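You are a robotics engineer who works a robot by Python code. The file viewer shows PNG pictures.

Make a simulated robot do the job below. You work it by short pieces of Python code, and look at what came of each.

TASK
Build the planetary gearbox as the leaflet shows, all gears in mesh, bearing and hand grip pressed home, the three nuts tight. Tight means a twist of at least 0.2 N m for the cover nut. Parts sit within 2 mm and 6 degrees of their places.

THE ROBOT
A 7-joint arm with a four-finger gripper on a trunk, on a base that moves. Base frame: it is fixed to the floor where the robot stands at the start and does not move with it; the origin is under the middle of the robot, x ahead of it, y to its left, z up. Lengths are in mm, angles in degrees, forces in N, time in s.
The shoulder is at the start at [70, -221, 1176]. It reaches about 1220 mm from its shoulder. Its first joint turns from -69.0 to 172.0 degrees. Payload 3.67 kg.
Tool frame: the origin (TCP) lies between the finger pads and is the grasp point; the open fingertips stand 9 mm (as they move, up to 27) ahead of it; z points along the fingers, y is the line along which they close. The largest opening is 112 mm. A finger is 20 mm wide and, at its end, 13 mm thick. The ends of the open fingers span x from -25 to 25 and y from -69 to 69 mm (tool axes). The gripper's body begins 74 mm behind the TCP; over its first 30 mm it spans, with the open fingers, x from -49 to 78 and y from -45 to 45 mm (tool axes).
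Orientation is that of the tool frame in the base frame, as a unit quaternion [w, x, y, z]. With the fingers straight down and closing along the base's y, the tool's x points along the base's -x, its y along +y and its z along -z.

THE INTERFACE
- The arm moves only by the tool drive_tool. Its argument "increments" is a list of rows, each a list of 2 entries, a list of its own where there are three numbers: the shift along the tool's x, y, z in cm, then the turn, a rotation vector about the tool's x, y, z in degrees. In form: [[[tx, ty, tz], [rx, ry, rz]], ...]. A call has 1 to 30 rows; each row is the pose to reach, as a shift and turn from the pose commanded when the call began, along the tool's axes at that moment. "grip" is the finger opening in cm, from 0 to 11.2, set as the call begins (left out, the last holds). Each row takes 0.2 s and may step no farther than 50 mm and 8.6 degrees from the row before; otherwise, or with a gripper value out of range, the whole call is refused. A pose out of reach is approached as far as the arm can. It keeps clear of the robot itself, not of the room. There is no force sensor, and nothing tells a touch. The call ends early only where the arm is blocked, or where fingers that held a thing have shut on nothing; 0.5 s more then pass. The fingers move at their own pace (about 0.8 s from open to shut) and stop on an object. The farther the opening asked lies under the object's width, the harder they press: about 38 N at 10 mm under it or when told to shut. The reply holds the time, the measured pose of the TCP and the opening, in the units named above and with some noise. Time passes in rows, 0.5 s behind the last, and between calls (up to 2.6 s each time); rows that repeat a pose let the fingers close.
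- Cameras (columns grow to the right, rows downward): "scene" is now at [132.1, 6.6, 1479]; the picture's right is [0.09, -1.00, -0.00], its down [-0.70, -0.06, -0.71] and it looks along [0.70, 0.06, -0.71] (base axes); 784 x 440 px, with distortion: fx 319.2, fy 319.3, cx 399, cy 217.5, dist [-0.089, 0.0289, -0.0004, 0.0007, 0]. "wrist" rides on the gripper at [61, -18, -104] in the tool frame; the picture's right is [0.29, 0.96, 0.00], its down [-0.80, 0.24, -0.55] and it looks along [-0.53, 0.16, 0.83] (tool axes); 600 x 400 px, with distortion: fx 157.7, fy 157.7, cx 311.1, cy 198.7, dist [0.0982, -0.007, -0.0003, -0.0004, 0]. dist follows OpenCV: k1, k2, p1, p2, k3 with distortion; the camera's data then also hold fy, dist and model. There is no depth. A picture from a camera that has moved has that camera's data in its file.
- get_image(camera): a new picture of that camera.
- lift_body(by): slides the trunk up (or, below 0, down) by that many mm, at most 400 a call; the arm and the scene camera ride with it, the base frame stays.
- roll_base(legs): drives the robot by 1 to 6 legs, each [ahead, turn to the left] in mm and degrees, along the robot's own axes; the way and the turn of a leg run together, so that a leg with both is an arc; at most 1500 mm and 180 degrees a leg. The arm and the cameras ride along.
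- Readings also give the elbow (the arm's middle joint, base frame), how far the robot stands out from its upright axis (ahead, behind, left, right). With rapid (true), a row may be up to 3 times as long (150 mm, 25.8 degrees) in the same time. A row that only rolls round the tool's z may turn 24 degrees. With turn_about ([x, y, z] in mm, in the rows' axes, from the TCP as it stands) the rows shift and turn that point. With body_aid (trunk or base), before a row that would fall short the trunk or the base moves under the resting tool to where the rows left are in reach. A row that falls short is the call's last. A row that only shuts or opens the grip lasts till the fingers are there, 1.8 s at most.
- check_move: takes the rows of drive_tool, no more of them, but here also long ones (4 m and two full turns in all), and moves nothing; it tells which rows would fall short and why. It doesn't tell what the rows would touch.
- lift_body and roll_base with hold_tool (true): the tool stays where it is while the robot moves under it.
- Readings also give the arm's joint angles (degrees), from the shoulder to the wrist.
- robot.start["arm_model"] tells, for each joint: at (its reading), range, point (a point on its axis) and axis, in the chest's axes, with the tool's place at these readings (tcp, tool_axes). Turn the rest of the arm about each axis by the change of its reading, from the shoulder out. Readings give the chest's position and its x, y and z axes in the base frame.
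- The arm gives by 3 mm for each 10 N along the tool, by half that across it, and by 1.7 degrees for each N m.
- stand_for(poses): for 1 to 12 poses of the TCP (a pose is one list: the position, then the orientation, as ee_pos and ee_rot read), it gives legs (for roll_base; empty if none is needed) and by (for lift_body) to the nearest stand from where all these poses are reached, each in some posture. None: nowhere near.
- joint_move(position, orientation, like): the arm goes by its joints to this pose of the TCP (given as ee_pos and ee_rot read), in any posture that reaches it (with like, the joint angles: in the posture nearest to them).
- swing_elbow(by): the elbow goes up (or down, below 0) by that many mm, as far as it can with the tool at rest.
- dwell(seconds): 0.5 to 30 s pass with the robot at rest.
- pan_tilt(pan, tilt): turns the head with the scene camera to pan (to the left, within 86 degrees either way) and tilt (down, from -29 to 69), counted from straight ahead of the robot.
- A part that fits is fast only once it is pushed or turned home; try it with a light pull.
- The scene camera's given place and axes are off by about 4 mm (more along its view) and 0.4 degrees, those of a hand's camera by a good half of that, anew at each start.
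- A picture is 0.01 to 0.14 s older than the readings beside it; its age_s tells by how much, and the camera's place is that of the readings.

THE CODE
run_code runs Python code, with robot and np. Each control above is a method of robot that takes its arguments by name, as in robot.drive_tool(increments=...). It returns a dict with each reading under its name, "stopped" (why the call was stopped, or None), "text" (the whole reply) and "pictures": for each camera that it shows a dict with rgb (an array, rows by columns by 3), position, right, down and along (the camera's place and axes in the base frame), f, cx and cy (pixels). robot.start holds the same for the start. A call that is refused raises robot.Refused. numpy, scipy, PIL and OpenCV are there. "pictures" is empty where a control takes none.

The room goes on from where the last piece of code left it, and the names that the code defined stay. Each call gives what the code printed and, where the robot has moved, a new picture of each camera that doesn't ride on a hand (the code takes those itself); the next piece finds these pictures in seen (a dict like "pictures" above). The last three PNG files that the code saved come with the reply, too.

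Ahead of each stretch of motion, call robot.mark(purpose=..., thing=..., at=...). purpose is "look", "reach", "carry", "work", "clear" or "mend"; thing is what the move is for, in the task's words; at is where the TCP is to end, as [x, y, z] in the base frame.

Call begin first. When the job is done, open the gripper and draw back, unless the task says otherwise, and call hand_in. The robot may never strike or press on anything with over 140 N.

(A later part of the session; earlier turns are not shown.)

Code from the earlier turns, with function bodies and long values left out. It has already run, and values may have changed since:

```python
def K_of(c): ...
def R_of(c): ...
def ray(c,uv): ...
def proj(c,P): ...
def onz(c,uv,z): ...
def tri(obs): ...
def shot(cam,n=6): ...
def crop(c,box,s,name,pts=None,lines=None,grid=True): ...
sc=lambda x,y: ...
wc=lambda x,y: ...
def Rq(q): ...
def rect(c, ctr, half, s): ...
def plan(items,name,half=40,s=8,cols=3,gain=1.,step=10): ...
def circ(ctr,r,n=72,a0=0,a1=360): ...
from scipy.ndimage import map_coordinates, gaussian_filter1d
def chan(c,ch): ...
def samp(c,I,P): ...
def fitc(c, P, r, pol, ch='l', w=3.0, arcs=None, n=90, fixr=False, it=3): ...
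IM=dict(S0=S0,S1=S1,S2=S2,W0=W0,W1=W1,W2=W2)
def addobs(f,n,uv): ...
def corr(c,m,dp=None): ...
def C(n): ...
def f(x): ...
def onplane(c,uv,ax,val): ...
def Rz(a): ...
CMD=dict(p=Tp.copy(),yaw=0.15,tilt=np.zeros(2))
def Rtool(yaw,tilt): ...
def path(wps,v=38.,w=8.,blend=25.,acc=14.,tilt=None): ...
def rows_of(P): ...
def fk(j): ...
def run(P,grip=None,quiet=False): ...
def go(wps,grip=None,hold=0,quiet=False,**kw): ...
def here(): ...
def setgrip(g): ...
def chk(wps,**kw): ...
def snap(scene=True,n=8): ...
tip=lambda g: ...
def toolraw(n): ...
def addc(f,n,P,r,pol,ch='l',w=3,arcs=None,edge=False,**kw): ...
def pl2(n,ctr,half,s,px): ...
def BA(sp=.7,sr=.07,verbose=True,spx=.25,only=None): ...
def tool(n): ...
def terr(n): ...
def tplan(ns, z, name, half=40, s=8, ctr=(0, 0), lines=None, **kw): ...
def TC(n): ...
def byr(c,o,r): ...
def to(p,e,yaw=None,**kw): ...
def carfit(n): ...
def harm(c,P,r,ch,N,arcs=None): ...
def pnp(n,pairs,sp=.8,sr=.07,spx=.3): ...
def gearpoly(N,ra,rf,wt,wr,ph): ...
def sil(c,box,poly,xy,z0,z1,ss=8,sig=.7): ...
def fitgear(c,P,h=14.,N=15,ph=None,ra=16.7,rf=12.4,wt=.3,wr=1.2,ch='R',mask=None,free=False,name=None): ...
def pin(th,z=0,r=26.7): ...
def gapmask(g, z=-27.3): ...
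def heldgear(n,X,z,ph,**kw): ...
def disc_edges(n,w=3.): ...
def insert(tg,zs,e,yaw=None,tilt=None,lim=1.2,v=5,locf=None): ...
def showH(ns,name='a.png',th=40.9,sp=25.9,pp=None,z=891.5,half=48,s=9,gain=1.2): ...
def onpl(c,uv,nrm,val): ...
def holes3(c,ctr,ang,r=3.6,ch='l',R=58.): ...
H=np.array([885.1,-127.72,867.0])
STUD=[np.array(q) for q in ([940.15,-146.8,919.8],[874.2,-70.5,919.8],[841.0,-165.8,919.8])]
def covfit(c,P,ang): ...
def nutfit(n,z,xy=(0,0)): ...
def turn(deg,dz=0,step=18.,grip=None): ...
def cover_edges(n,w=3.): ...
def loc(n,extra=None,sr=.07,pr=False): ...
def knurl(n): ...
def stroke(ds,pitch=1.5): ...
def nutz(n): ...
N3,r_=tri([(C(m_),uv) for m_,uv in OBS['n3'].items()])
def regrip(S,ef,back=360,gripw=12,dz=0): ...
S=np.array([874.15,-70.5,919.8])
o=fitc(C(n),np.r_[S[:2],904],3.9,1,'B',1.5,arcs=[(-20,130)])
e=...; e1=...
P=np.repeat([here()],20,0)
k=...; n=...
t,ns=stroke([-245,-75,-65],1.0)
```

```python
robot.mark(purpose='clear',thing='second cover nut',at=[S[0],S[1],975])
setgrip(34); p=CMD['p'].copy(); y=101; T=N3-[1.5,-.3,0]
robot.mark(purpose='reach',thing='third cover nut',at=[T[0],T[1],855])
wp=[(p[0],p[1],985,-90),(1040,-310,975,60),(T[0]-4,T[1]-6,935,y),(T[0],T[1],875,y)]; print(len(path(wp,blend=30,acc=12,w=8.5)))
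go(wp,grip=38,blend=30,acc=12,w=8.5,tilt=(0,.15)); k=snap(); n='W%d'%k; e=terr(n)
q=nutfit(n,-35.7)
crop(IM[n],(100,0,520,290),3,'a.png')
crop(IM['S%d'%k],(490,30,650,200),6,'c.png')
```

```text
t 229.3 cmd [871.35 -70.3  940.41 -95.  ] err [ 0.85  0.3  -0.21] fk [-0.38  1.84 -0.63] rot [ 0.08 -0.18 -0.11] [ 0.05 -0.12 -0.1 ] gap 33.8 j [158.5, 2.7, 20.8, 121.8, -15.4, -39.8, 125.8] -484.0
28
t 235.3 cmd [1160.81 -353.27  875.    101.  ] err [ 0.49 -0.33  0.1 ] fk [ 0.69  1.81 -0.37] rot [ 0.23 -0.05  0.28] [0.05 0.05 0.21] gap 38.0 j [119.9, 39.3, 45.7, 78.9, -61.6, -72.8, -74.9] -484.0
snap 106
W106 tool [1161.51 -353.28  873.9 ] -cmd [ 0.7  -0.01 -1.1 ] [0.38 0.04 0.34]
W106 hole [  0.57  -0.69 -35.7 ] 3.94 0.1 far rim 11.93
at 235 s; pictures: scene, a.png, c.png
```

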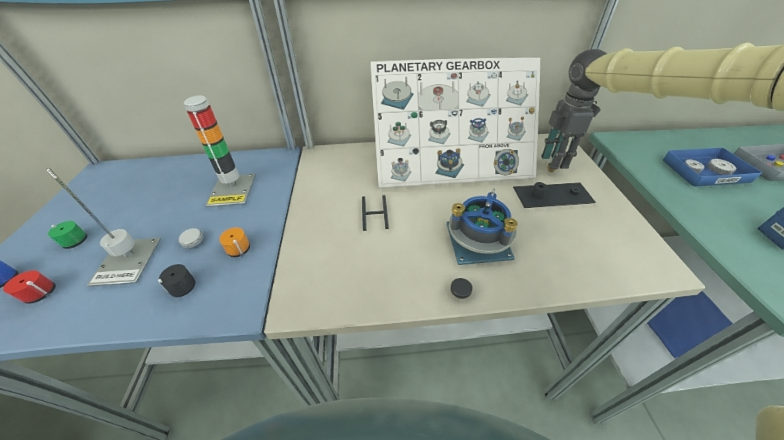

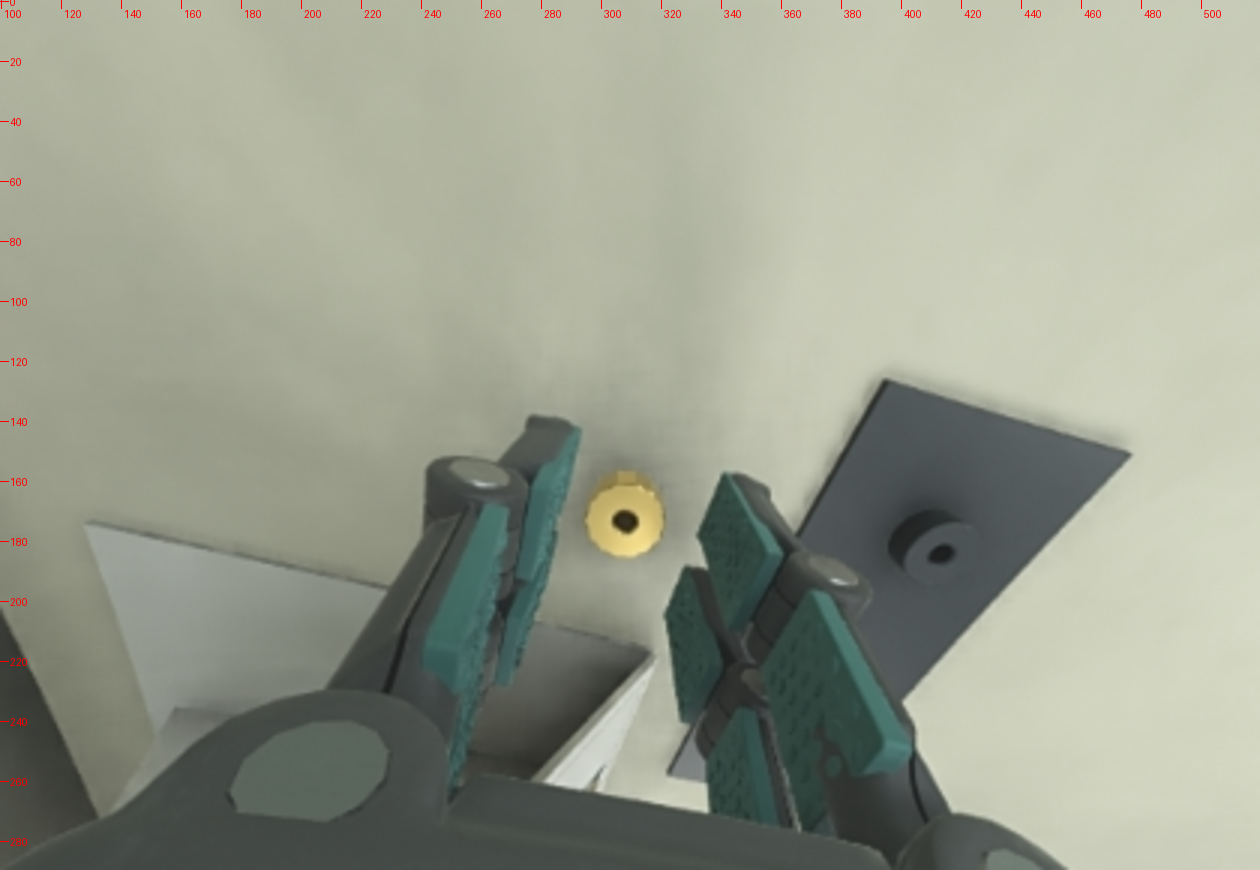

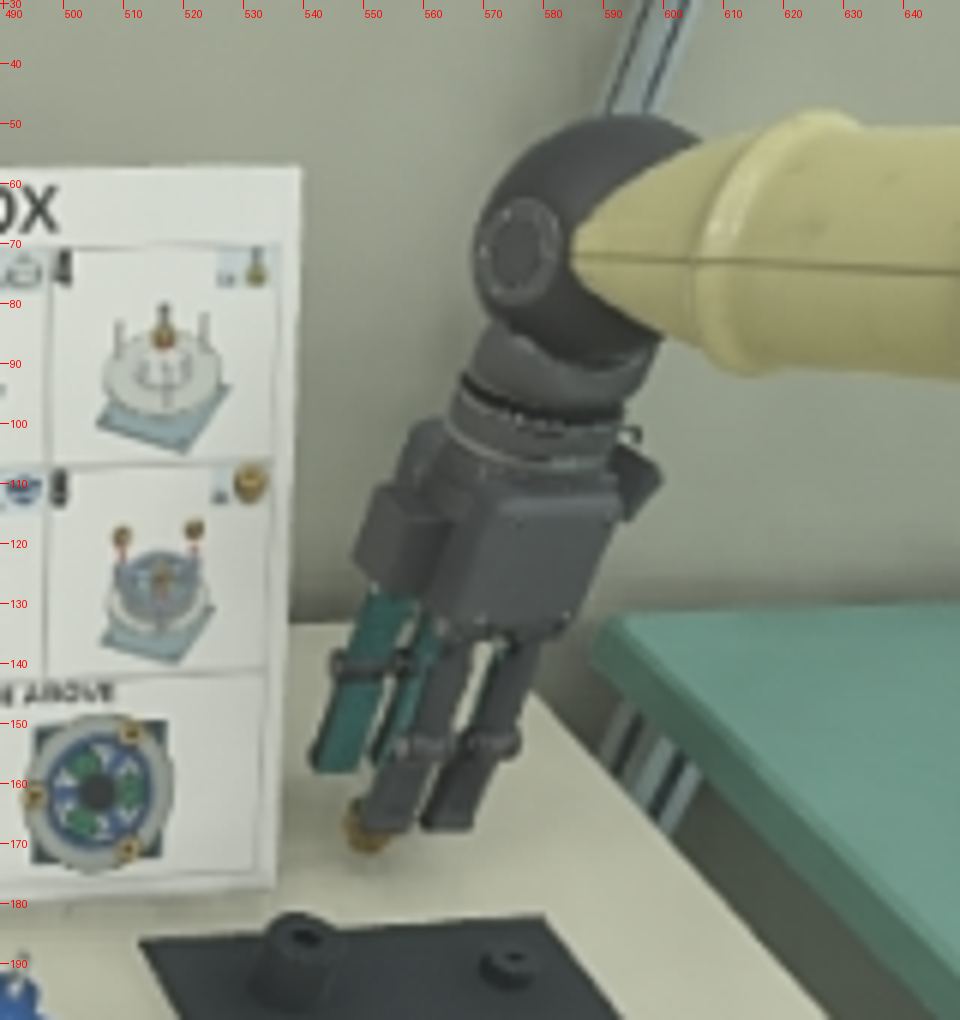

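```python
go([CMD['p']+Rz(y)@np.array([.6,-.6,-19.3])],v=10,acc=7,tilt=(-.1,.15))
setgrip(10); k=snap(False); nb='W%d'%k; terr(nb); nutfit(nb,-16.5)
S=np.array([940.1,-146.9,919.8])
robot.mark(purpose='carry',thing='third cover nut',at=[S[0],S[1],945])
T=S-[2.8,-.3,0]; p=CMD['p'].copy(); y=220
wp=[(p[0],p[1],905),(1085,-335,965,115),(T[0],T[1],992,206),(T[0],T[1],966,y)]
chk(wp,blend=30,acc=14,w=8.4)
go(wp,blend=30,acc=14,w=8.4,tilt=(0,.1)); k=snap(); n='W%d'%k; e=loc(n); nutfit(n,-16.5)
o=fitc(C(n),np.r_[S[:2],904],4.2,1,'B',1.5,arcs=[(-20,130)]); print('ear check',o['P']-S,o['r'])
crop(IM[n],(150,0,480,280),3,'a.png')
```

```text
t 236.3 cmd [1161.29 -352.57  855.7   101.  ] err [ 1.51  0.57 -0.8 ] fk [ 0.95  1.57 -1.11] rot [ 0.33 -0.05  0.28] [0.19 0.06 0.2 ] gap 38.0 j [118.8, 39.1, 45.1, 79.0, -61.8, -71.2, -74.8] -484.0
t 237.1 cmd [1161.29 -352.57  855.7   101.  ] err [ 0.11  0.37 -0.8 ] fk [ 0.49  1.48 -0.43] rot [-0.25  0.14  0.28] [-0.24 -0.03  0.28] gap 21.6 j [119.0, 39.0, 44.9, 79.2, -62.1, -71.2, -74.6] -484.0
snap 107
W107 tool [1162.1  -352.55  855.37] -cmd [ 0.81  0.02 -0.33] [0.   0.12 0.31]
W107 hole [  0.13  -0.04 -16.5 ] 4.01 0.05 far rim 11.82
every row is in reach
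t 241.5 cmd [ 937.3 -146.6  966.   220. ] err [-0.5  0.5 -0.5] fk [-0.94  2.54 -0.1 ] rot [ 0.   -0.1   0.13] [-0.04 -0.07  0.18] gap 21.6 j [126.1, 43.2, 63.3, 114.3, -66.6, -79.7, -157.2] -484.0
snap 108
[52, 39] sd [0.27 0.26 0.19] W108 tool [ 939.55 -146.87  966.42] -cmd [ 2.25 -0.27  0.42] [-0.08  0.18  0.27]
W108 hole [  0.13  -0.11 -16.5 ] 4.06 0.05 far rim 11.68
ear check [  0.37   0.08 -15.8 ] 4.399484832920128
at 242 s; pictures: scene, a.png
```

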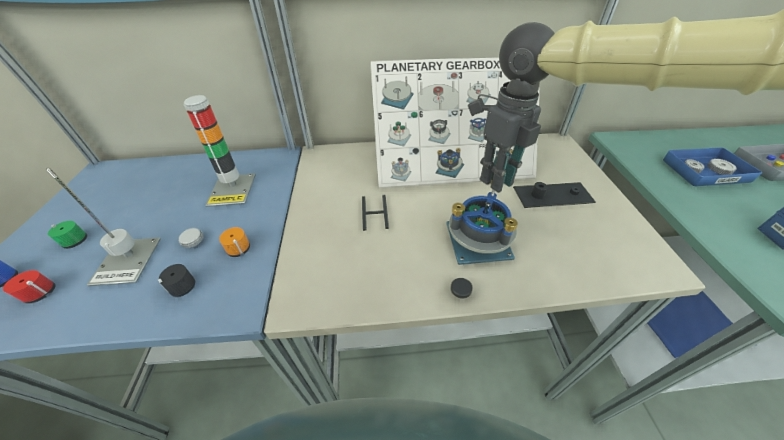

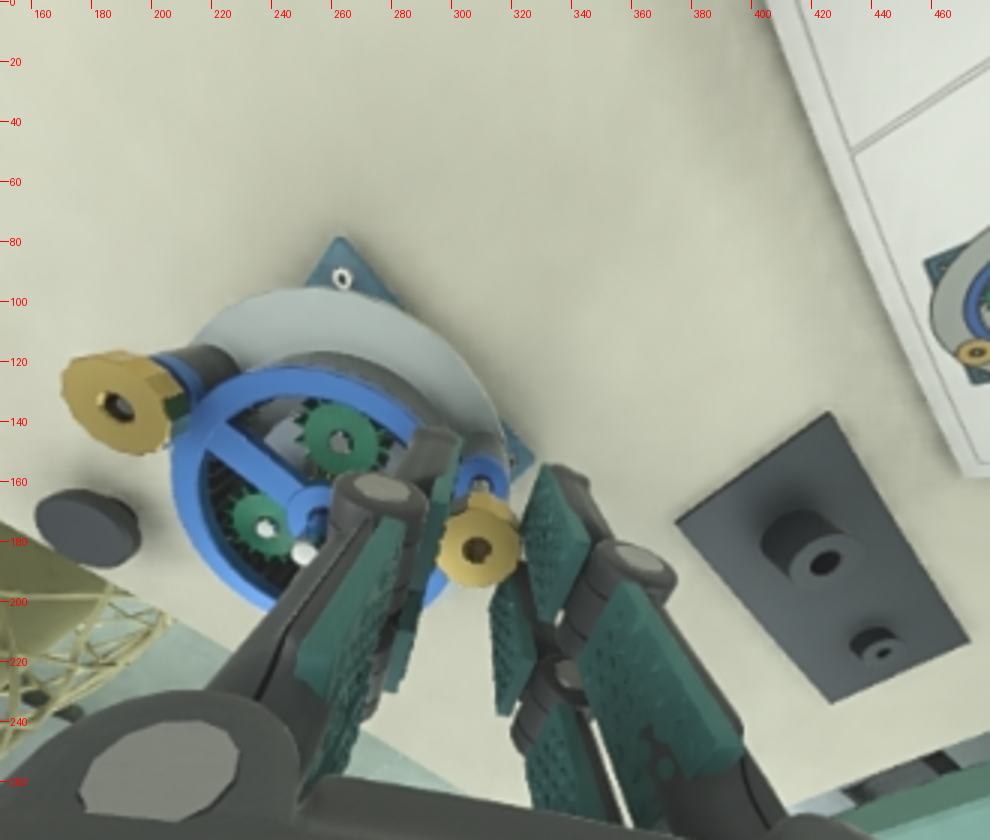

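```python
to([S[0]+.1,S[1],958],e+[.2,0,-.4],v=6,acc=6); k=snap(False); n='W%d'%k; e=loc(n)
to([S[0]+.1,S[1],950],e,v=4,acc=4); k=snap(False); n='W%d'%k; e1=loc(n)
ok=e1[2]<e[2]+1.2
if ok:
    e=(e+e1)/2; to([S[0]+.1,S[1],943],e,v=4,acc=4); k=snap(False); n='W%d'%k; e1=loc(n); z=nutz(n); ok=927.5<z<930
if ok:
    robot.mark(purpose='work',thing='third cover nut',at=[S[0],S[1],940])
    for i in range(3):
        if i: regrip(S,e*[1,1,0]-[.2,.2,0],back=390,dz=1.5 if i==1 else 0,gripw=10)
        r=turn(-390,-1.08,step=21); k=snap(False); n='W%d'%k; loc(n); nutz(n)
        if r['stopped'] or r['drotfk'][2]>.65: break
tplan([n],-16.5,'b.png',half=20,s=10,step=5)
```

```text
t 242.5 cmd [ 937.75 -146.63  957.98  220.  ] err [ 1.05  1.33 -1.28] fk [ 0.75  2.31 -0.07] rot [-0.   -0.1  -0.01] [ 0.01 -0.09  0.04] gap 21.6 j [125.7, 43.1, 62.8, 114.3, -67.1, -79.0, -157.1] -484.0
snap 109
[54, 45] sd [0.25 0.25 0.17] W109 tool [ 940.47 -146.4   957.67] -cmd [ 2.72  0.22 -0.31] [-0.07  0.17  0.15]
t 243.4 cmd [ 937.48 -147.12  950.31  220.  ] err [-0.18  1.82  0.49] fk [ 0.57  2.69 -0.55] rot [-0.   -0.1  -0.01] [ 0.   -0.02  0.04] gap 21.6 j [125.3, 43.1, 62.4, 114.6, -67.6, -78.4, -156.9] -484.0
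snap 110
[56, 44] sd [0.25 0.24 0.17] W110 tool [ 940.28 -146.73  950.19] -cmd [ 2.8   0.39 -0.12] [-0.06  0.16  0.08]
t 244.2 cmd [ 937.44 -147.21  943.21  220.  ] err [1.36 0.81 3.09] fk [1.43 2.68 2.65] rot [ 0.04 -0.21 -0.01] [ 0.04 -0.18  0.03] gap 21.6 j [125.1, 43.1, 62.2, 114.7, -68.0, -78.0, -156.8] -484.0
snap 111
[51, 42] sd [0.24 0.24 0.17] W111 tool [ 940.54 -146.57  945.71] -cmd [3.1  0.64 2.5 ] [0.04 0.13 0.16]
W111 yaw 220.0 hole [-0.28 -0.36] 3.71 rim [-0.24 -0.52] tool z 945.71 nut top 928.65
t 248.8 cmd [ 937.44 -147.21  942.13 -170.  ] err [0.06 1.11 2.17] fk [1.39 2.48 1.8 ] rot [ 0.25 -0.31 -0.02] [ 0.19 -0.23  0.04] gap 21.6 j [157.3, -10.1, 1.4, 114.8, 13.3, -42.6, 165.5] -484.0
snap 112
[27, 24] sd [0.29 0.25 0.19] W112 tool [ 940.49 -146.99  944.32] -cmd [3.05 0.22 2.19] [0.26 0.08 0.2 ]
W112 yaw -170.0 hole [ 0.08 -0.09] 3.99 rim [ 0.32 -0.25] tool z 944.32 nut top 927.98
t 249.7 cmd [ 937.44 -147.21  942.13 -170.  ] err [-0.24  1.21  0.37] fk [ 0.1   2.05 -0.42] rot [ 0.25 -0.31 -0.02] [ 0.15 -0.14  0.01] gap 32.7 j [157.2, -10.1, 1.4, 115.0, 13.3, -42.4, 165.5] -484.0
t 253.8 cmd [ 937.54 -147.01  943.63  220.  ] err [ 0.46  0.51 -1.83] fk [ 0.49  1.46 -0.42] rot [ 0.04 -0.21  0.24] [-0.03 -0.16  0.17] gap 32.7 j [124.5, 43.4, 62.7, 114.9, -68.5, -78.3, -156.7] -484.0
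t 254.3 cmd [ 937.54 -147.01  943.63  220.  ] err [ 1.26  1.51 -1.33] fk [ 0.22  2.72 -0.49] rot [ 0.04 -0.21  0.24] [ 0.05 -0.12  0.14] gap 21.7 j [124.5, 43.3, 62.7, 114.9, -68.4, -78.2, -156.6] -484.0
t 258.7 cmd [ 937.54 -147.01  942.55 -170.  ] err [ 0.36  0.81 -2.05] fk [ 0.13  0.9  -1.71] rot [ 0.23 -0.08 -0.36] [ 0.34 -0.07 -0.43] gap 21.7 j [157.1, -10.8, 0.7, 115.0, 14.9, -42.6, 164.4] -484.0
snap 113
[26, 25] sd [0.28 0.25 0.19] W113 tool [ 940.51 -147.11  941.55] -cmd [ 2.97 -0.1  -1.  ] [ 0.34  0.25 -0.37]
W113 yaw -170.0 hole [0.92 0.21] 4.08 rim [ 1.26 -0.12] tool z 941.55 nut top 926.84
t 259.3 cmd [ 937.54 -147.01  942.55 -170.  ] err [ 0.46  0.81 -0.55] fk [ 0.04  1.35 -1.17] rot [-0.11 -0.11  0.1 ] [-0.17 -0.15 -0.03] gap 32.7 j [157.2, -11.2, 0.7, 115.0, 14.7, -42.6, 164.3] -484.0
t 263.4 cmd [ 937.54 -147.01  942.55  220.  ] err [ 1.16  0.11 -0.95] fk [ 0.28  2.2  -0.21] rot [-0.22 -0.18 -0.27] [-0.15 -0.29 -0.1 ] gap 32.7 j [125.0, 43.1, 62.0, 115.0, -68.4, -77.8, -156.4] -484.0
t 263.9 cmd [ 937.54 -147.01  942.55  220.  ] err [ 1.36  1.41 -1.55] fk [1.11 1.95 0.11] rot [-0.07 -0.25 -0.01] [-0.13 -0.32 -0.09] gap 22.1 j [125.0, 43.1, 62.0, 114.9, -68.4, -77.8, -156.5] -484.0
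t 268.3 cmd [ 937.54 -147.01  941.47 -170.  ] err [ 1.26  1.81 -0.57] fk [-0.13  1.98 -0.84] rot [ 0.23 -0.08 -0.24] [ 0.22 -0.04 -0.19] gap 22.1 j [157.1, -10.5, 1.1, 115.0, 14.1, -42.5, 165.0] -484.0
snap 114
[27, 25] sd [0.28 0.25 0.19] W114 tool [ 940.38 -147.    940.64] -cmd [ 2.84  0.01 -0.83] [ 0.25  0.09 -0.04]
W114 yaw -170.0 hole [0.82 0.17] 4.06 rim [ 1.22 -0.18] tool z 940.64 nut top 925.75
at 268 s; pictures: scene, b.png
```

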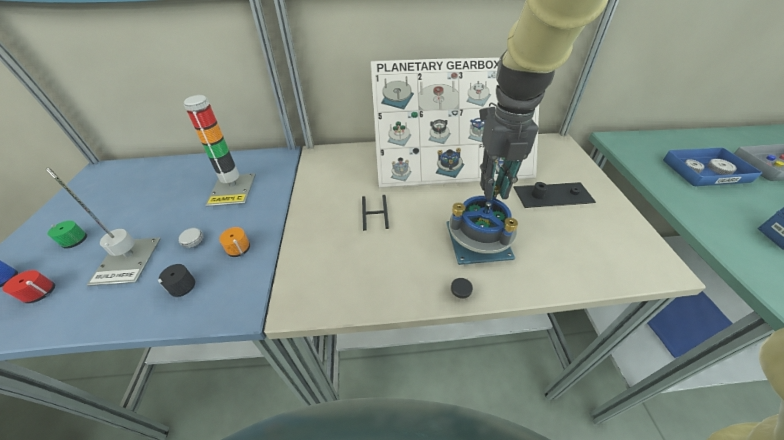

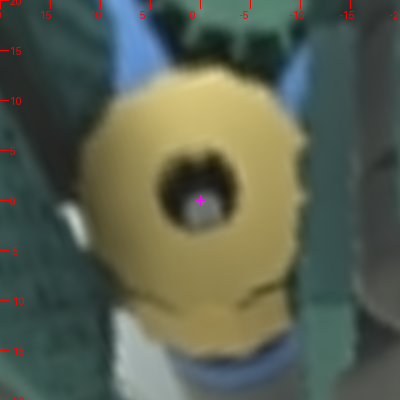

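```python
regrip(S,np.array([2.6,.1]),back=390,gripw=10)
t,ns=stroke([-320,-35,-35],1.0)
for m_ in ns: nutz(m_)
tplan(['W114']+ns,-14.5,'b.png',half=18,s=11,step=5,cols=4)
```

```text
t 268.9 cmd [ 937.54 -147.01  941.47 -170.  ] err [ 1.06  0.31 -0.67] fk [0.18 1.   0.31] rot [ 0.23 -0.08 -0.36] [ 0.18 -0.16 -0.29] gap 32.7 j [157.2, -10.5, 1.0, 115.0, 14.1, -42.5, 165.0] -484.0
t 273.0 cmd [ 937.5  -147.    941.47  220.  ] err [ 0.5   1.6  -1.67] fk [ 0.06  2.16 -1.28] rot [-0.18 -0.29  0.13] [-0.29 -0.11  0.19] gap 32.7 j [124.4, 43.2, 62.5, 115.0, -68.7, -78.2, -156.5] -484.0
t 273.5 cmd [ 937.5  -147.    941.47  220.  ] err [ 0.5   1.5  -0.67] fk [0.56 2.29 0.58] rot [-0.03 -0.35  0.24] [-0.08 -0.32  0.15] gap 22.0 j [124.5, 43.3, 62.6, 115.0, -68.7, -78.1, -156.5] -484.0
t 277.7 cmd [ 937.5  -147.    940.58 -100.  ] err [ 0.4   1.   -0.68] fk [1.14 2.66 1.51] rot [ 0.4  -0.22  1.08] [ 0.31 -0.27  1.04] gap 22.3 j [155.2, 5.7, 12.9, 114.9, -15.1, -42.6, 119.8] -484.0
snap 115
[61, 49] sd [0.22 0.21 0.13] W115 tool [ 940.24 -146.4   940.84] -cmd [2.74 0.6  0.25] [0.01 0.12 1.12]
RESISTS
W115 yaw -100.0 hole [0.53 0.06] 4.09 rim [0.53 0.07] tool z 940.84 nut top 925.38
at 278 s; pictures: scene, b.png
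```

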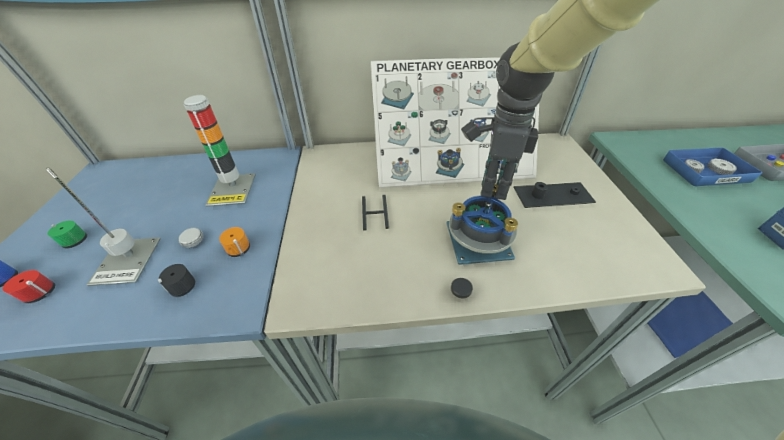

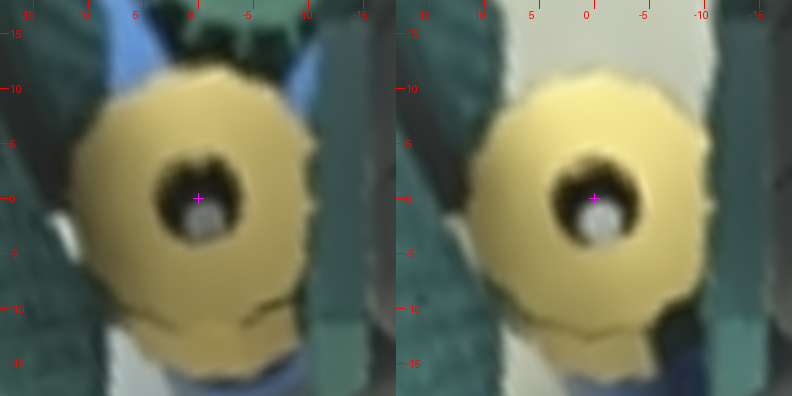

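```python
ob=[]
for m_,uv,arcs in [('W4',(247,62),None),('S4',(461,286),[(-85,65)]),('W95',(288,228),[(10,130)]),('W0',wc(707,339),None)]:
    c=C(m_); o=fitc(c,onz(c,uv,841),18,1,'l',4,arcs=arcs); print(m_,o['P'],o['r'],o['rms']); ob.append((c,o['uv']))
KN,r_=tri(ob); print(KN,r_)
plan([(C(m_),KN,[circ(KN,18,36),circ(KN-[0,0,10],18,36),circ(np.r_[KN[:2],817.3],9,24)]) for m_ in ['W4','W95','S4','S0']],'a.png',half=36,s=6,step=10,cols=4,gain=1.3)
crop(IM['S4'],(375,140,425,185),20,'b.png')
```

```text
W4 [749.49 -81.83 841.  ] 19.816008959322538 0.09846449799257506
S4 [749.09 -81.82 841.  ] 19.674026824546743 0.1387805518350813
W95 [749.2  -79.95 841.  ] 19.121784564078293 0.13440790906495437
W0 [748.51 -83.94 841.  ] 20.594878241789868 0.4930334323029193
[749.16 -82.09 841.19] [array([-0.34, -0.89]), array([ 0.16, -0.08]), array([ 0.58, -1.2 ]), array([0.54, 0.42])]
at 278 s; pictures: a.png, b.png
```

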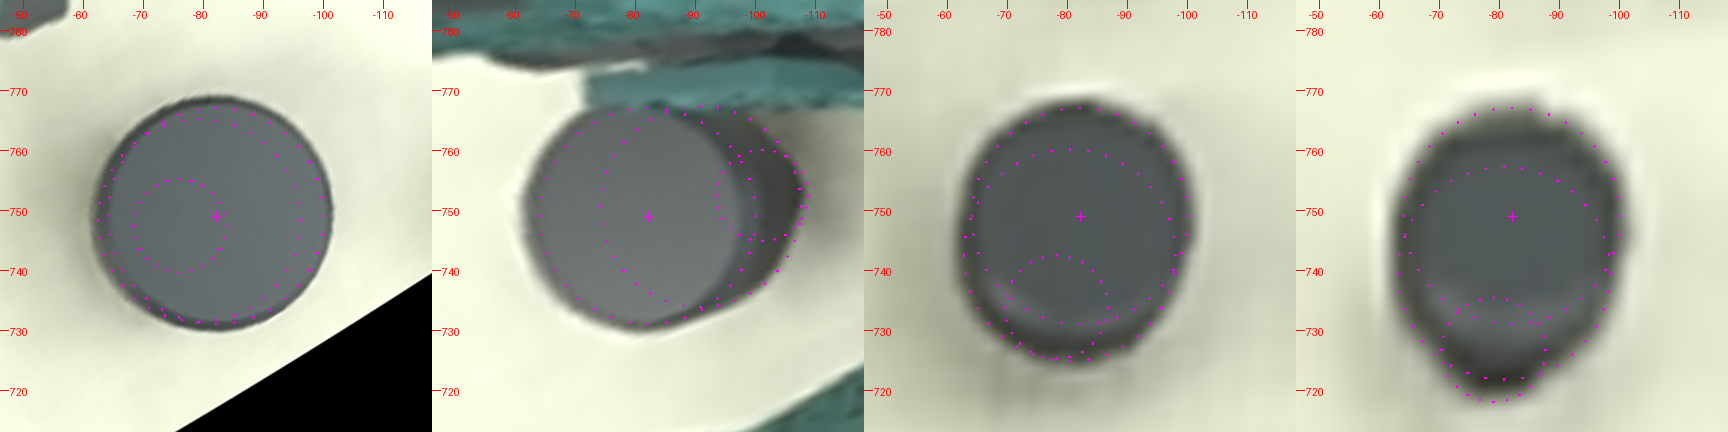

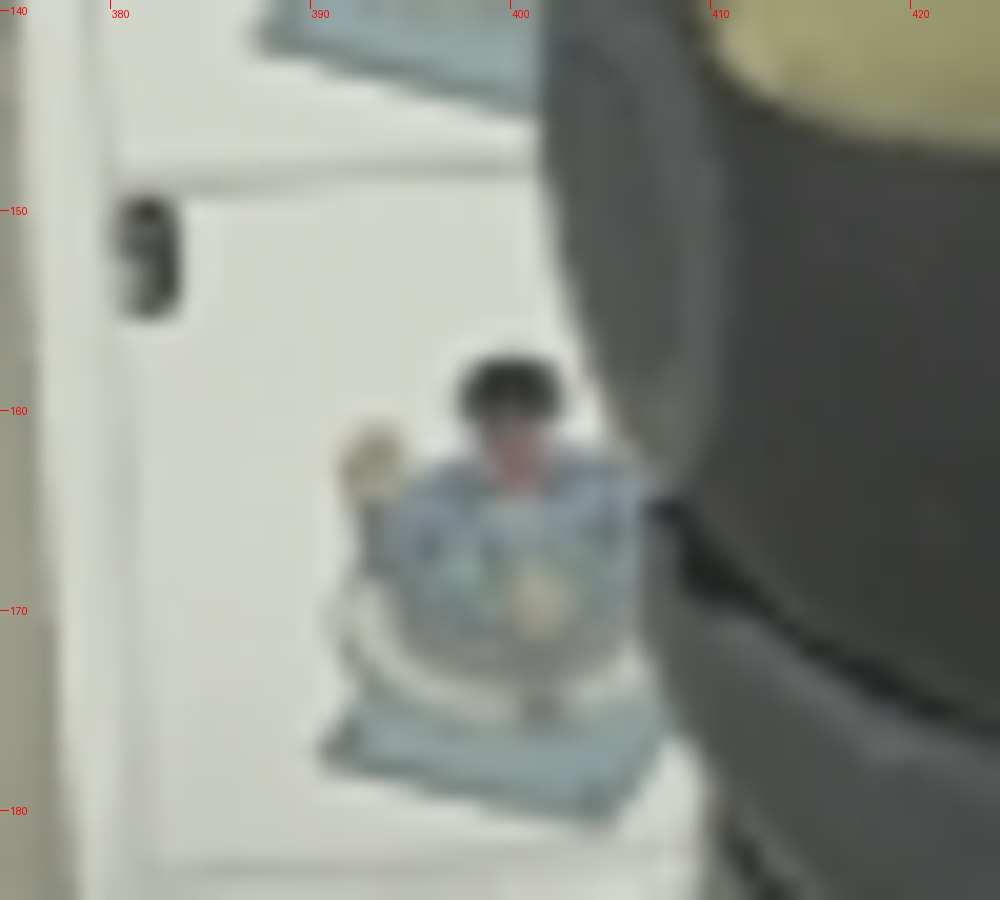

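```python
robot.mark(purpose='clear',thing='third cover nut',at=[S[0],S[1],980])
setgrip(34); p=CMD['p'].copy(); y=10.9; T=np.array([749.3,-81.6,0])-[1.5,.3,0]
go([(p[0],p[1],985,-97),(900,-131,992,-75)],blend=20,acc=14,w=8.4); k=snap(); ntop='W%d'%k; loc(ntop)
robot.mark(purpose='reach',thing='hand grip',at=[T[0],T[1],859])
wp=[(T[0],T[1],988,-8),(T[0],T[1],880,y)]; chk(wp,blend=30,acc=12,w=8.4)
go(wp,grip=54,blend=30,acc=12,w=8.4,tilt=(.1,.2)); k=snap(); n='W%d'%k; e=terr(n)
def knobfit(n,z):
    c=TC(n); o=fitc(c,[0,0,z],19,1,'l',3,arcs=[(-50,50)],fixr=True); o2=fitc(c,[0,0,z],19,1,'l',3,arcs=[(-65,80)]); print(n,'far rim',o['P'],round(o['rms'],2),'free',o2['P'],round(o2['r'],2)); return o['P']
q=knobfit(n,-38)
tplan([n],-38,'b.png',half=30,s=10,step=5,gain=1.3)
showH([ntop],pp=[40.9,160.9,280.9],z=924.8,half=75,s=6,gain=1.)
```

```text
t 278.2 cmd [ 937.5  -147.    940.58 -100.  ] err [-0.3   0.3  -0.48] fk [-0.45  2.01  0.79] rot [ 0.25 -0.04  0.02] [ 0.24 -0.17  0.05] gap 33.9 j [155.3, 5.5, 12.7, 115.1, -14.8, -42.5, 120.5] -484.0
t 280.2 cmd [ 900. -131.  992.  -75.] err [ 0.5  0.9 -1.3] fk [ 0.32  1.84 -0.64] rot [ 0.02 -0.26  0.27] [-0.05 -0.17  0.07] gap 33.9 j [160.0, 11.4, 19.3, 117.9, -22.7, -48.5, 105.5] -484.0
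snap 116
[103, 73] sd [0.22 0.22 0.12] W116 tool [ 901.8  -130.84  991.6 ] -cmd [ 1.8   0.16 -0.4 ] [-0.15 -0.1   0.35]
every row is in reach
t 283.4 cmd [747.8 -81.9 880.   10.9] err [0.3 0.5 0.3] fk [0.32 1.14 0.65] rot [-0.13  0.14 -0.12] [-0.17  0.12 -0.05] gap 54.1 j [151.9, 19.5, 33.9, 138.7, -52.8, -39.4, 59.8] -484.0
snap 117
W117 tool [749.09 -81.55 878.55] -cmd [ 1.29  0.35 -1.45] [-0.13  0.19  0.01]
W117 far rim [  1.34   0.11 -38.  ] 0.09 free [  0.7    0.12 -38.  ] 19.58
at 283 s; pictures: scene, b.png, a.png
```

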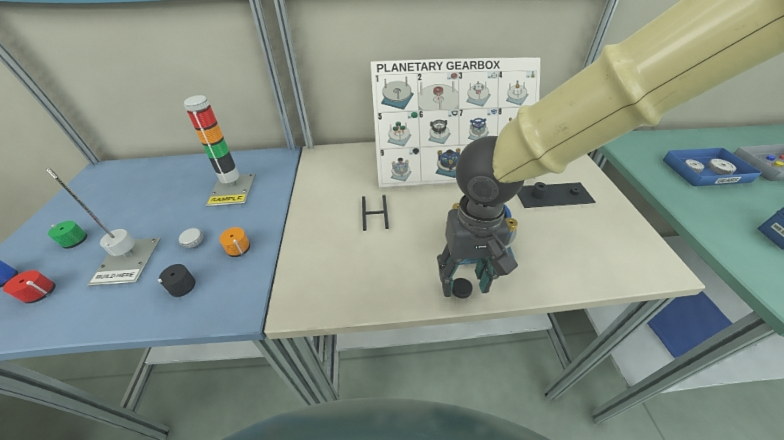

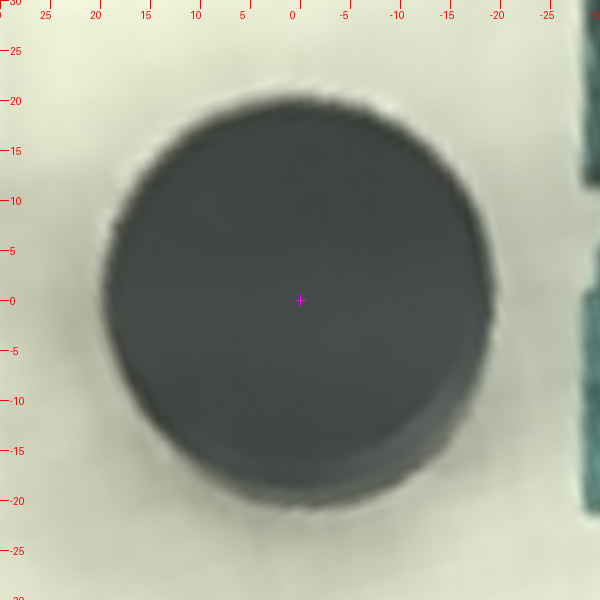

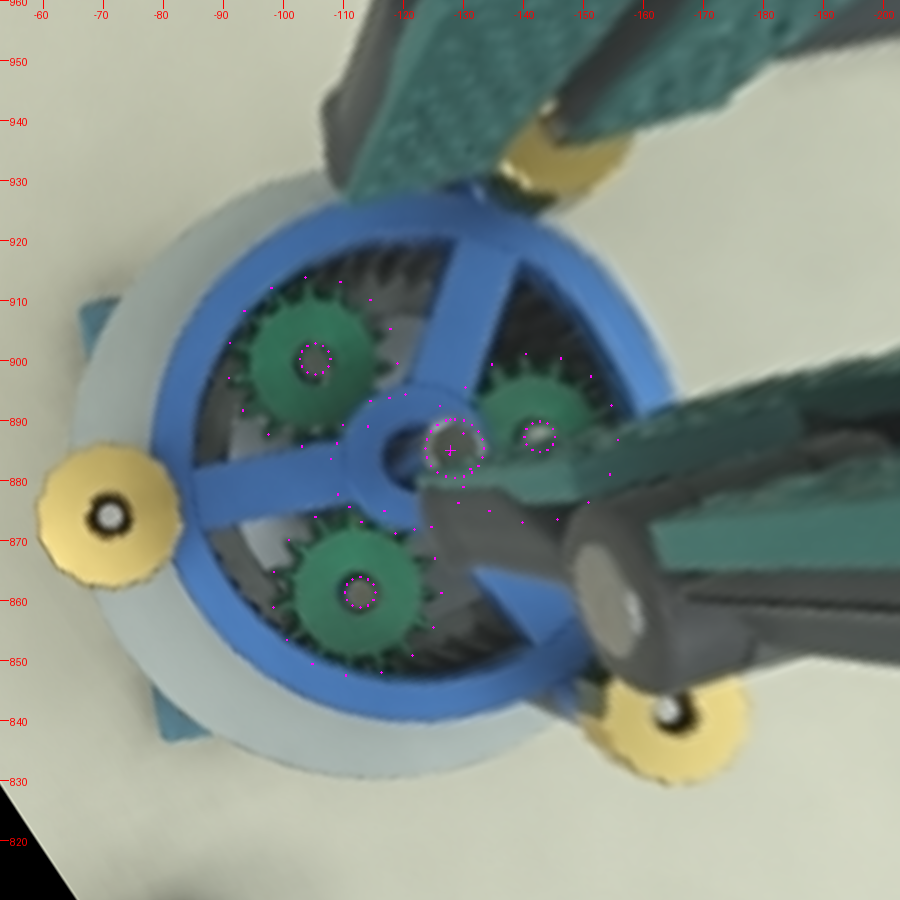

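```python
go([CMD['p']+Rz(y)@np.array([.6,.1,-20.5])],v=10,acc=7,grip=50,tilt=(.2,.1))
setgrip(26); k=snap(False); nb='W%d'%k; terr(nb); knobfit(nb,-17.5)
robot.mark(purpose='carry',thing='hand grip',at=[H[0],H[1],955])
T=H-[2.2,-.4,0]; p=CMD['p'].copy()
go([(p[0],p[1],995),(T[0],T[1],1003),(T[0],T[1],977)],blend=35,acc=10,tilt=(.1,.2)); k=snap(); n='W%d'%k; e=loc(n); knobfit(n,-17.5)
for m_ in ['W85','W92',ntop]:
    o=fitc(C(m_),[H[0],H[1],927.3],4.1,0,'l',1.); print(m_,'shaft top',o['P'],o['r'],o['rms'])
crop(IM[n],(190,40,430,280),4,'a.png')
p,R=tool(n); crop(IM['S%d'%k],(450,160,530,240),11,'c.png',pts=proj(C('S%d'%k),list(circ(p-[0,0,41.3],9,16))+list(circ(p-[0,0,17.5],19.6,24))))
```

```text
t 284.5 cmd [748.37 -81.69 859.5   10.9 ] err [-0.97  1.29 -1.  ] fk [ 0.81  1.52 -0.11] rot [-0.2  -0.1  -0.12] [-0.25 -0.2   0.02] gap 49.9 j [150.3, 17.5, 32.5, 139.1, -55.8, -36.1, 62.1] -484.0
t 285.1 cmd [748.37 -81.69 859.5   10.9 ] err [-0.87  1.19 -1.1 ] fk [ 0.81  1.52 -0.11] rot [-0.2  -0.1  -0.12] [-0.25 -0.2   0.02] gap 38.3 j [150.3, 17.5, 32.5, 139.1, -55.8, -36.1, 62.1] -484.0
snap 118
W118 tool [749.71 -81.58 858.16] -cmd [ 1.34  0.11 -1.34] [ 0.03 -0.25 -0.01]
W118 far rim [  0.21  -0.29 -17.5 ] 0.1 free [ -0.67  -0.26 -17.5 ] 19.79
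t 288.0 cmd [ 882.9  -127.32  977.     10.9 ] err [ 0.3   2.12 -0.4 ] fk [ 0.73  2.53 -1.18] rot [-0.12  0.03  0.12] [-0.16  0.   -0.05] gap 38.3 j [150.7, 28.1, 35.4, 120.5, -46.6, -58.2, 42.4] -484.0
snap 119
[50, 73] sd [0.22 0.21 0.26] W119 tool [ 884.37 -127.2   976.29] -cmd [ 1.47  0.12 -0.71] [ 0.   -0.02  0.02]
W119 far rim [  0.2  -0.2 -17.5] 0.09 free [ -0.64  -0.28 -17.5 ] 19.77
W85 shaft top [ 885.06 -127.88  927.3 ] 4.095883632237613 0.062300788491996606
W92 shaft top [ 884.98 -127.86  927.3 ] 4.103680590840824 0.03274921235027506
W116 shaft top [ 885.13 -127.74  927.3 ] 3.7129233395546883 0.1393535678072344
at 288 s; pictures: scene, a.png, c.png
```

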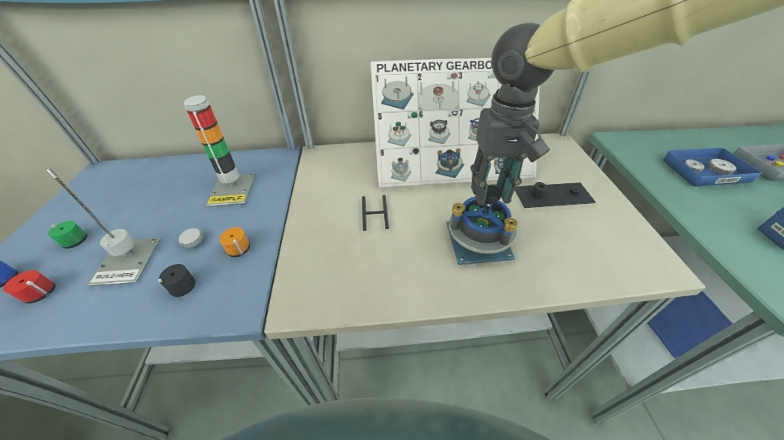

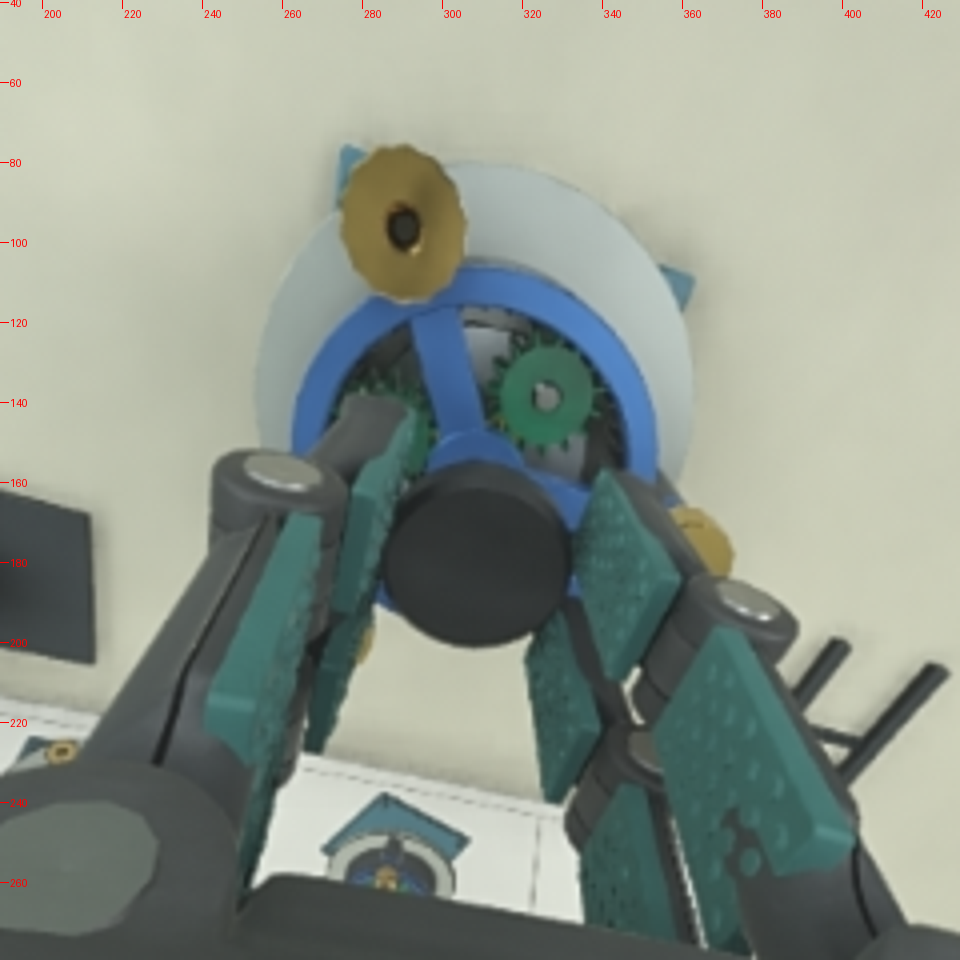

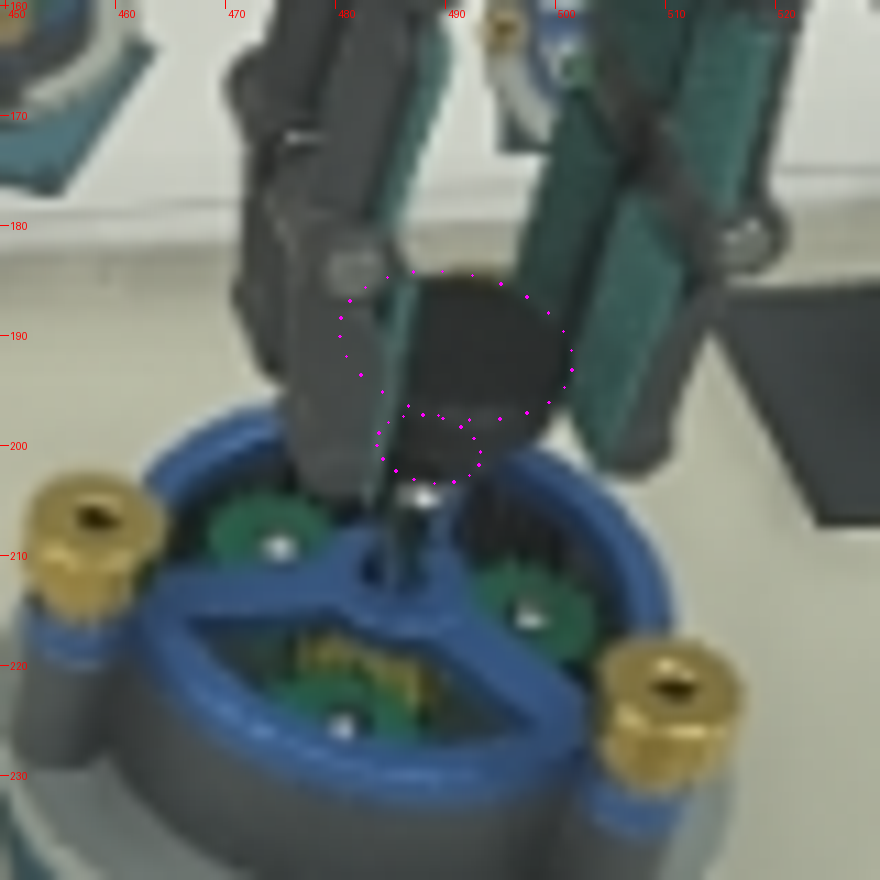

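```python
tg=np.array([885.05,-127.8])
to([tg[0],tg[1],969.5],e+[.3,-.2,0],v=6,acc=6); k=snap(False); n='W%d'%k; e=loc(n)
for z in (962,955,949):
    to([tg[0],tg[1],z],e,v=4,acc=4); k=snap(); n='W%d'%k; e1=loc(n); knobfit(n,-17.5)
    if e1[2]>e[2]+1.3: break
    e=(e+e1)/2
crop(IM['S%d'%k],(450,160,530,240),11,'c.png')
```

```text
t 288.8 cmd [ 883.28 -127.72  970.21   10.9 ] err [-0.28  1.32 -0.71] fk [ 0.83  2.05 -0.03] rot [-0.12  0.03 -0.  ] [-0.08 -0.03 -0.07] gap 38.3 j [150.1, 28.4, 35.5, 120.7, -47.4, -57.9, 42.9] -484.0
snap 120
[48, 71] sd [0.21 0.21 0.26] W120 tool [ 884.94 -128.25  969.68] -cmd [ 1.66 -0.54 -0.53] [ 0.11  0.01 -0.01]
t 289.6 cmd [ 883.39 -127.26  962.53   10.9 ] err [ 2.41  0.06 -1.53] fk [ 0.72  1.62 -0.95] rot [-0.12  0.03 -0.  ] [-0.13  0.01 -0.07] gap 38.3 j [149.6, 28.1, 35.1, 121.0, -47.9, -57.0, 43.2] -484.0
snap 121
[65, 70] sd [0.2  0.2  0.13] W121 tool [ 885.33 -127.89  961.58] -cmd [ 1.94 -0.63 -0.94] [ 0.06 -0.04 -0.06]
W121 far rim [ -0.24   0.16 -17.5 ] 0.1 free [ -1.93  -0.19 -17.5 ] 20.59
t 290.4 cmd [ 883.25 -127.22  955.74   10.9 ] err [0.65 0.92 0.66] fk [0.92 2.47 0.78] rot [-0.12  0.03  0.12] [-0.03 -0.07  0.07] gap 38.3 j [149.3, 27.9, 34.9, 121.2, -48.2, -56.3, 43.3] -484.0
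snap 122
[70, 70] sd [0.19 0.19 0.12] W122 tool [ 884.92 -127.6   956.75] -cmd [ 1.67 -0.39  1.02] [ 0.01 -0.02 -0.02]
W122 far rim [ -0.41   0.36 -17.5 ] 0.12 free [ -2.18   0.01 -17.5 ] 20.64
at 290 s; pictures: scene, c.png
```

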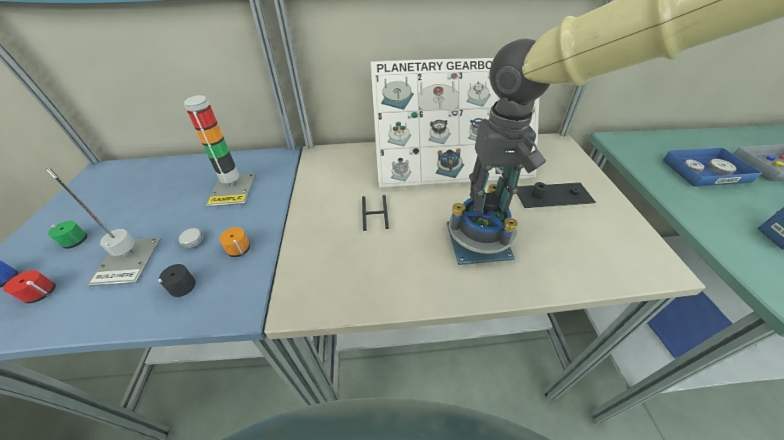

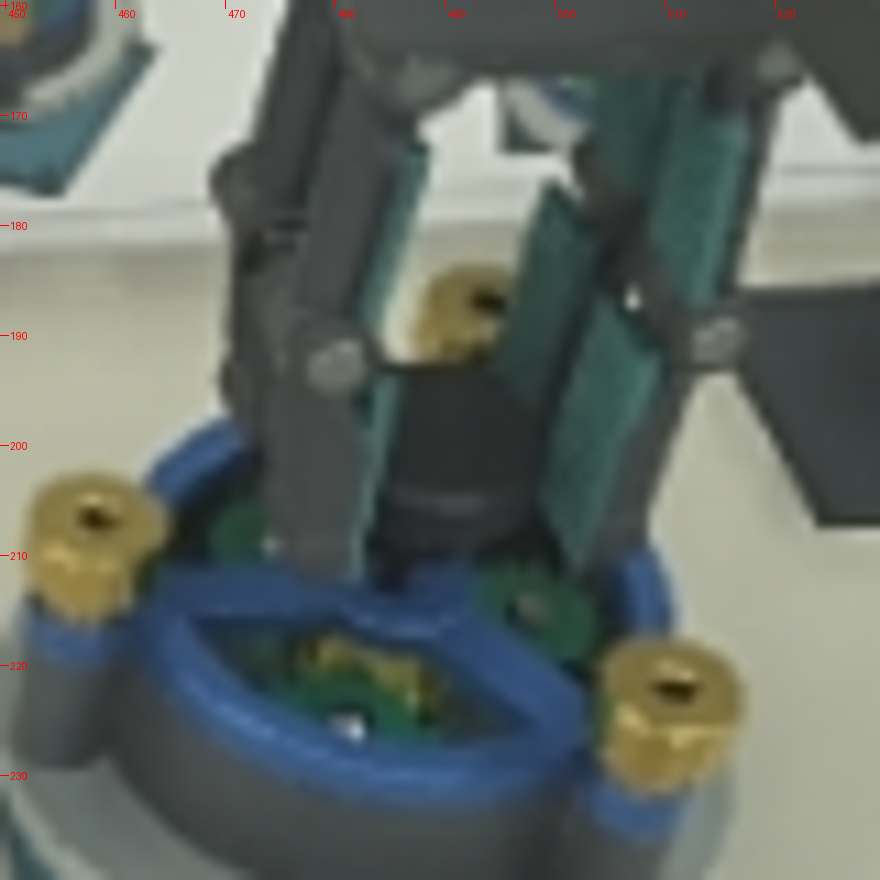

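```python
robot.mark(purpose='work',thing='hand grip',at=[tg[0],tg[1],955])
n0=n
to([tg[0],tg[1],955-12],e,v=4,acc=4); k=snap(); n='W%d'%k; e1=loc(n); knobfit(n,-17.5)
def nearedge(n):
    c=TC(n); x=np.arange(-26,26,.1); pr=np.mean([samp(c,chan(c,'B'),np.c_[x,0*x+yy,0*x-17.5]) for yy in (-2,0,2)],0); g=np.gradient(gaussian_filter1d(pr,3)); print(n,'edges',x[:100][g[:100].argmin()].round(2),x[-100:][g[-100:].argmax()].round(2))
for m_ in ['W119',n0,n]: nearedge(m_)
tplan([n0,n],-17.5,'b.png',half=30,s=9,step=5,gain=1.6)
```

```text
t 291.4 cmd [ 883.25 -127.22  943.74   10.9 ] err [ 0.65  1.32 10.36] fk [ 2.43  2.19 11.2 ] rot [ 0.13 -0.18  0.01] [ 0.06 -0.13  0.  ] gap 38.3 j [149.2, 27.8, 34.7, 121.1, -48.2, -56.0, 43.2] -484.0
snap 123
[70, 70] sd [0.2  0.2  0.12] W123 tool [ 885.04 -127.39  955.84] -cmd [ 1.79 -0.18 12.1 ] [ 0.1  -0.17  0.  ]
W123 far rim [ -0.43   0.3  -17.5 ] 0.08 free [ -2.22   0.06 -17.5 ] 20.68
W119 edges -22.5 19.1
W122 edges -22.5 24.9
W123 edges -22.5 25.1
at 291 s; pictures: scene, b.png
```

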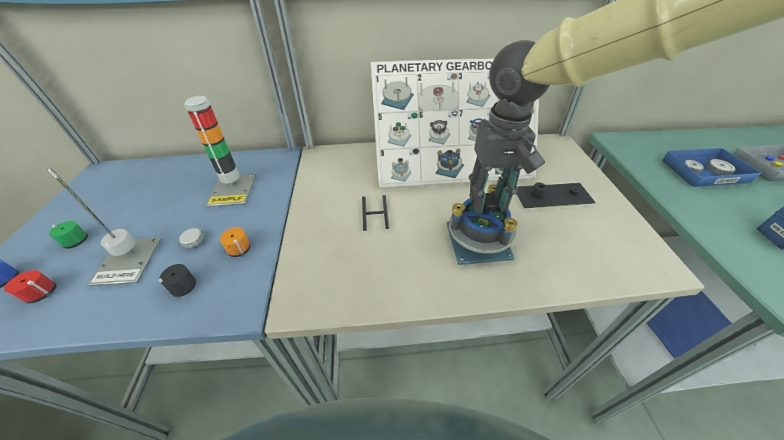

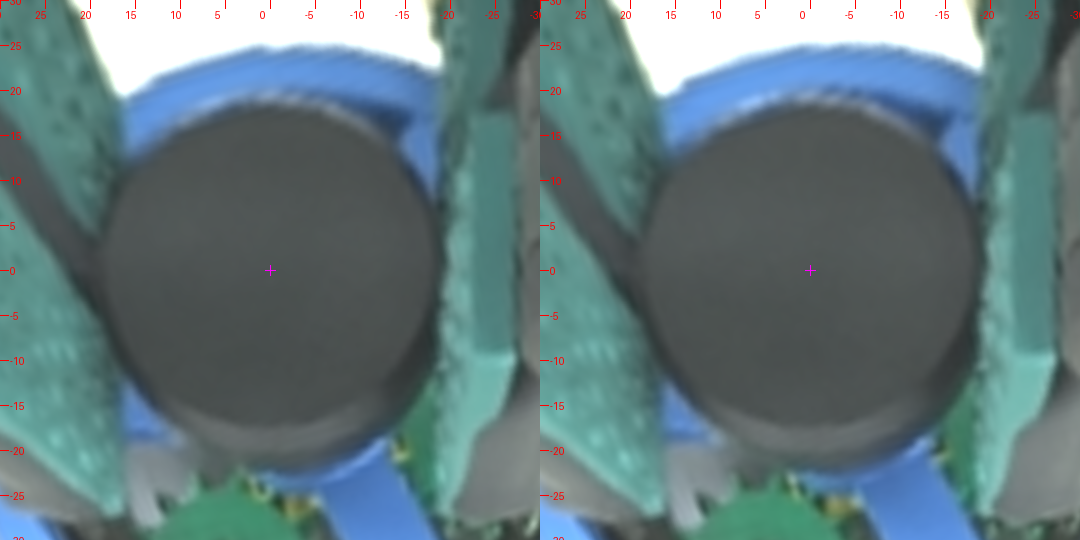

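```python
go([CMD['p']-[0,0,5.5]],v=3,acc=4); k=snap(False); n='W%d'%k; e2=loc(n); knobfit(n,-17.5); nearedge(n)
```

```text
t 292.4 cmd [ 883.25 -127.22  938.24   10.9 ] err [ 0.75  1.02 15.36] fk [ 2.07  2.05 13.63] rot [-0.19 -0.44 -0.35] [-0.3  -0.28 -0.13] gap 38.3 j [149.2, 27.4, 34.4, 121.3, -48.5, -55.6, 43.6] -484.0
snap 124
[69, 69] sd [0.19 0.19 0.12] W124 tool [ 885.11 -127.52  953.51] -cmd [ 1.86 -0.3  15.27] [-0.09 -0.38 -0.05]
W124 far rim [  1.17   0.38 -17.5 ] 0.1 free [ -1.41   0.27 -17.5 ] 21.45
W124 edges -22.0 20.4
at 292 s; pictures: scene
```

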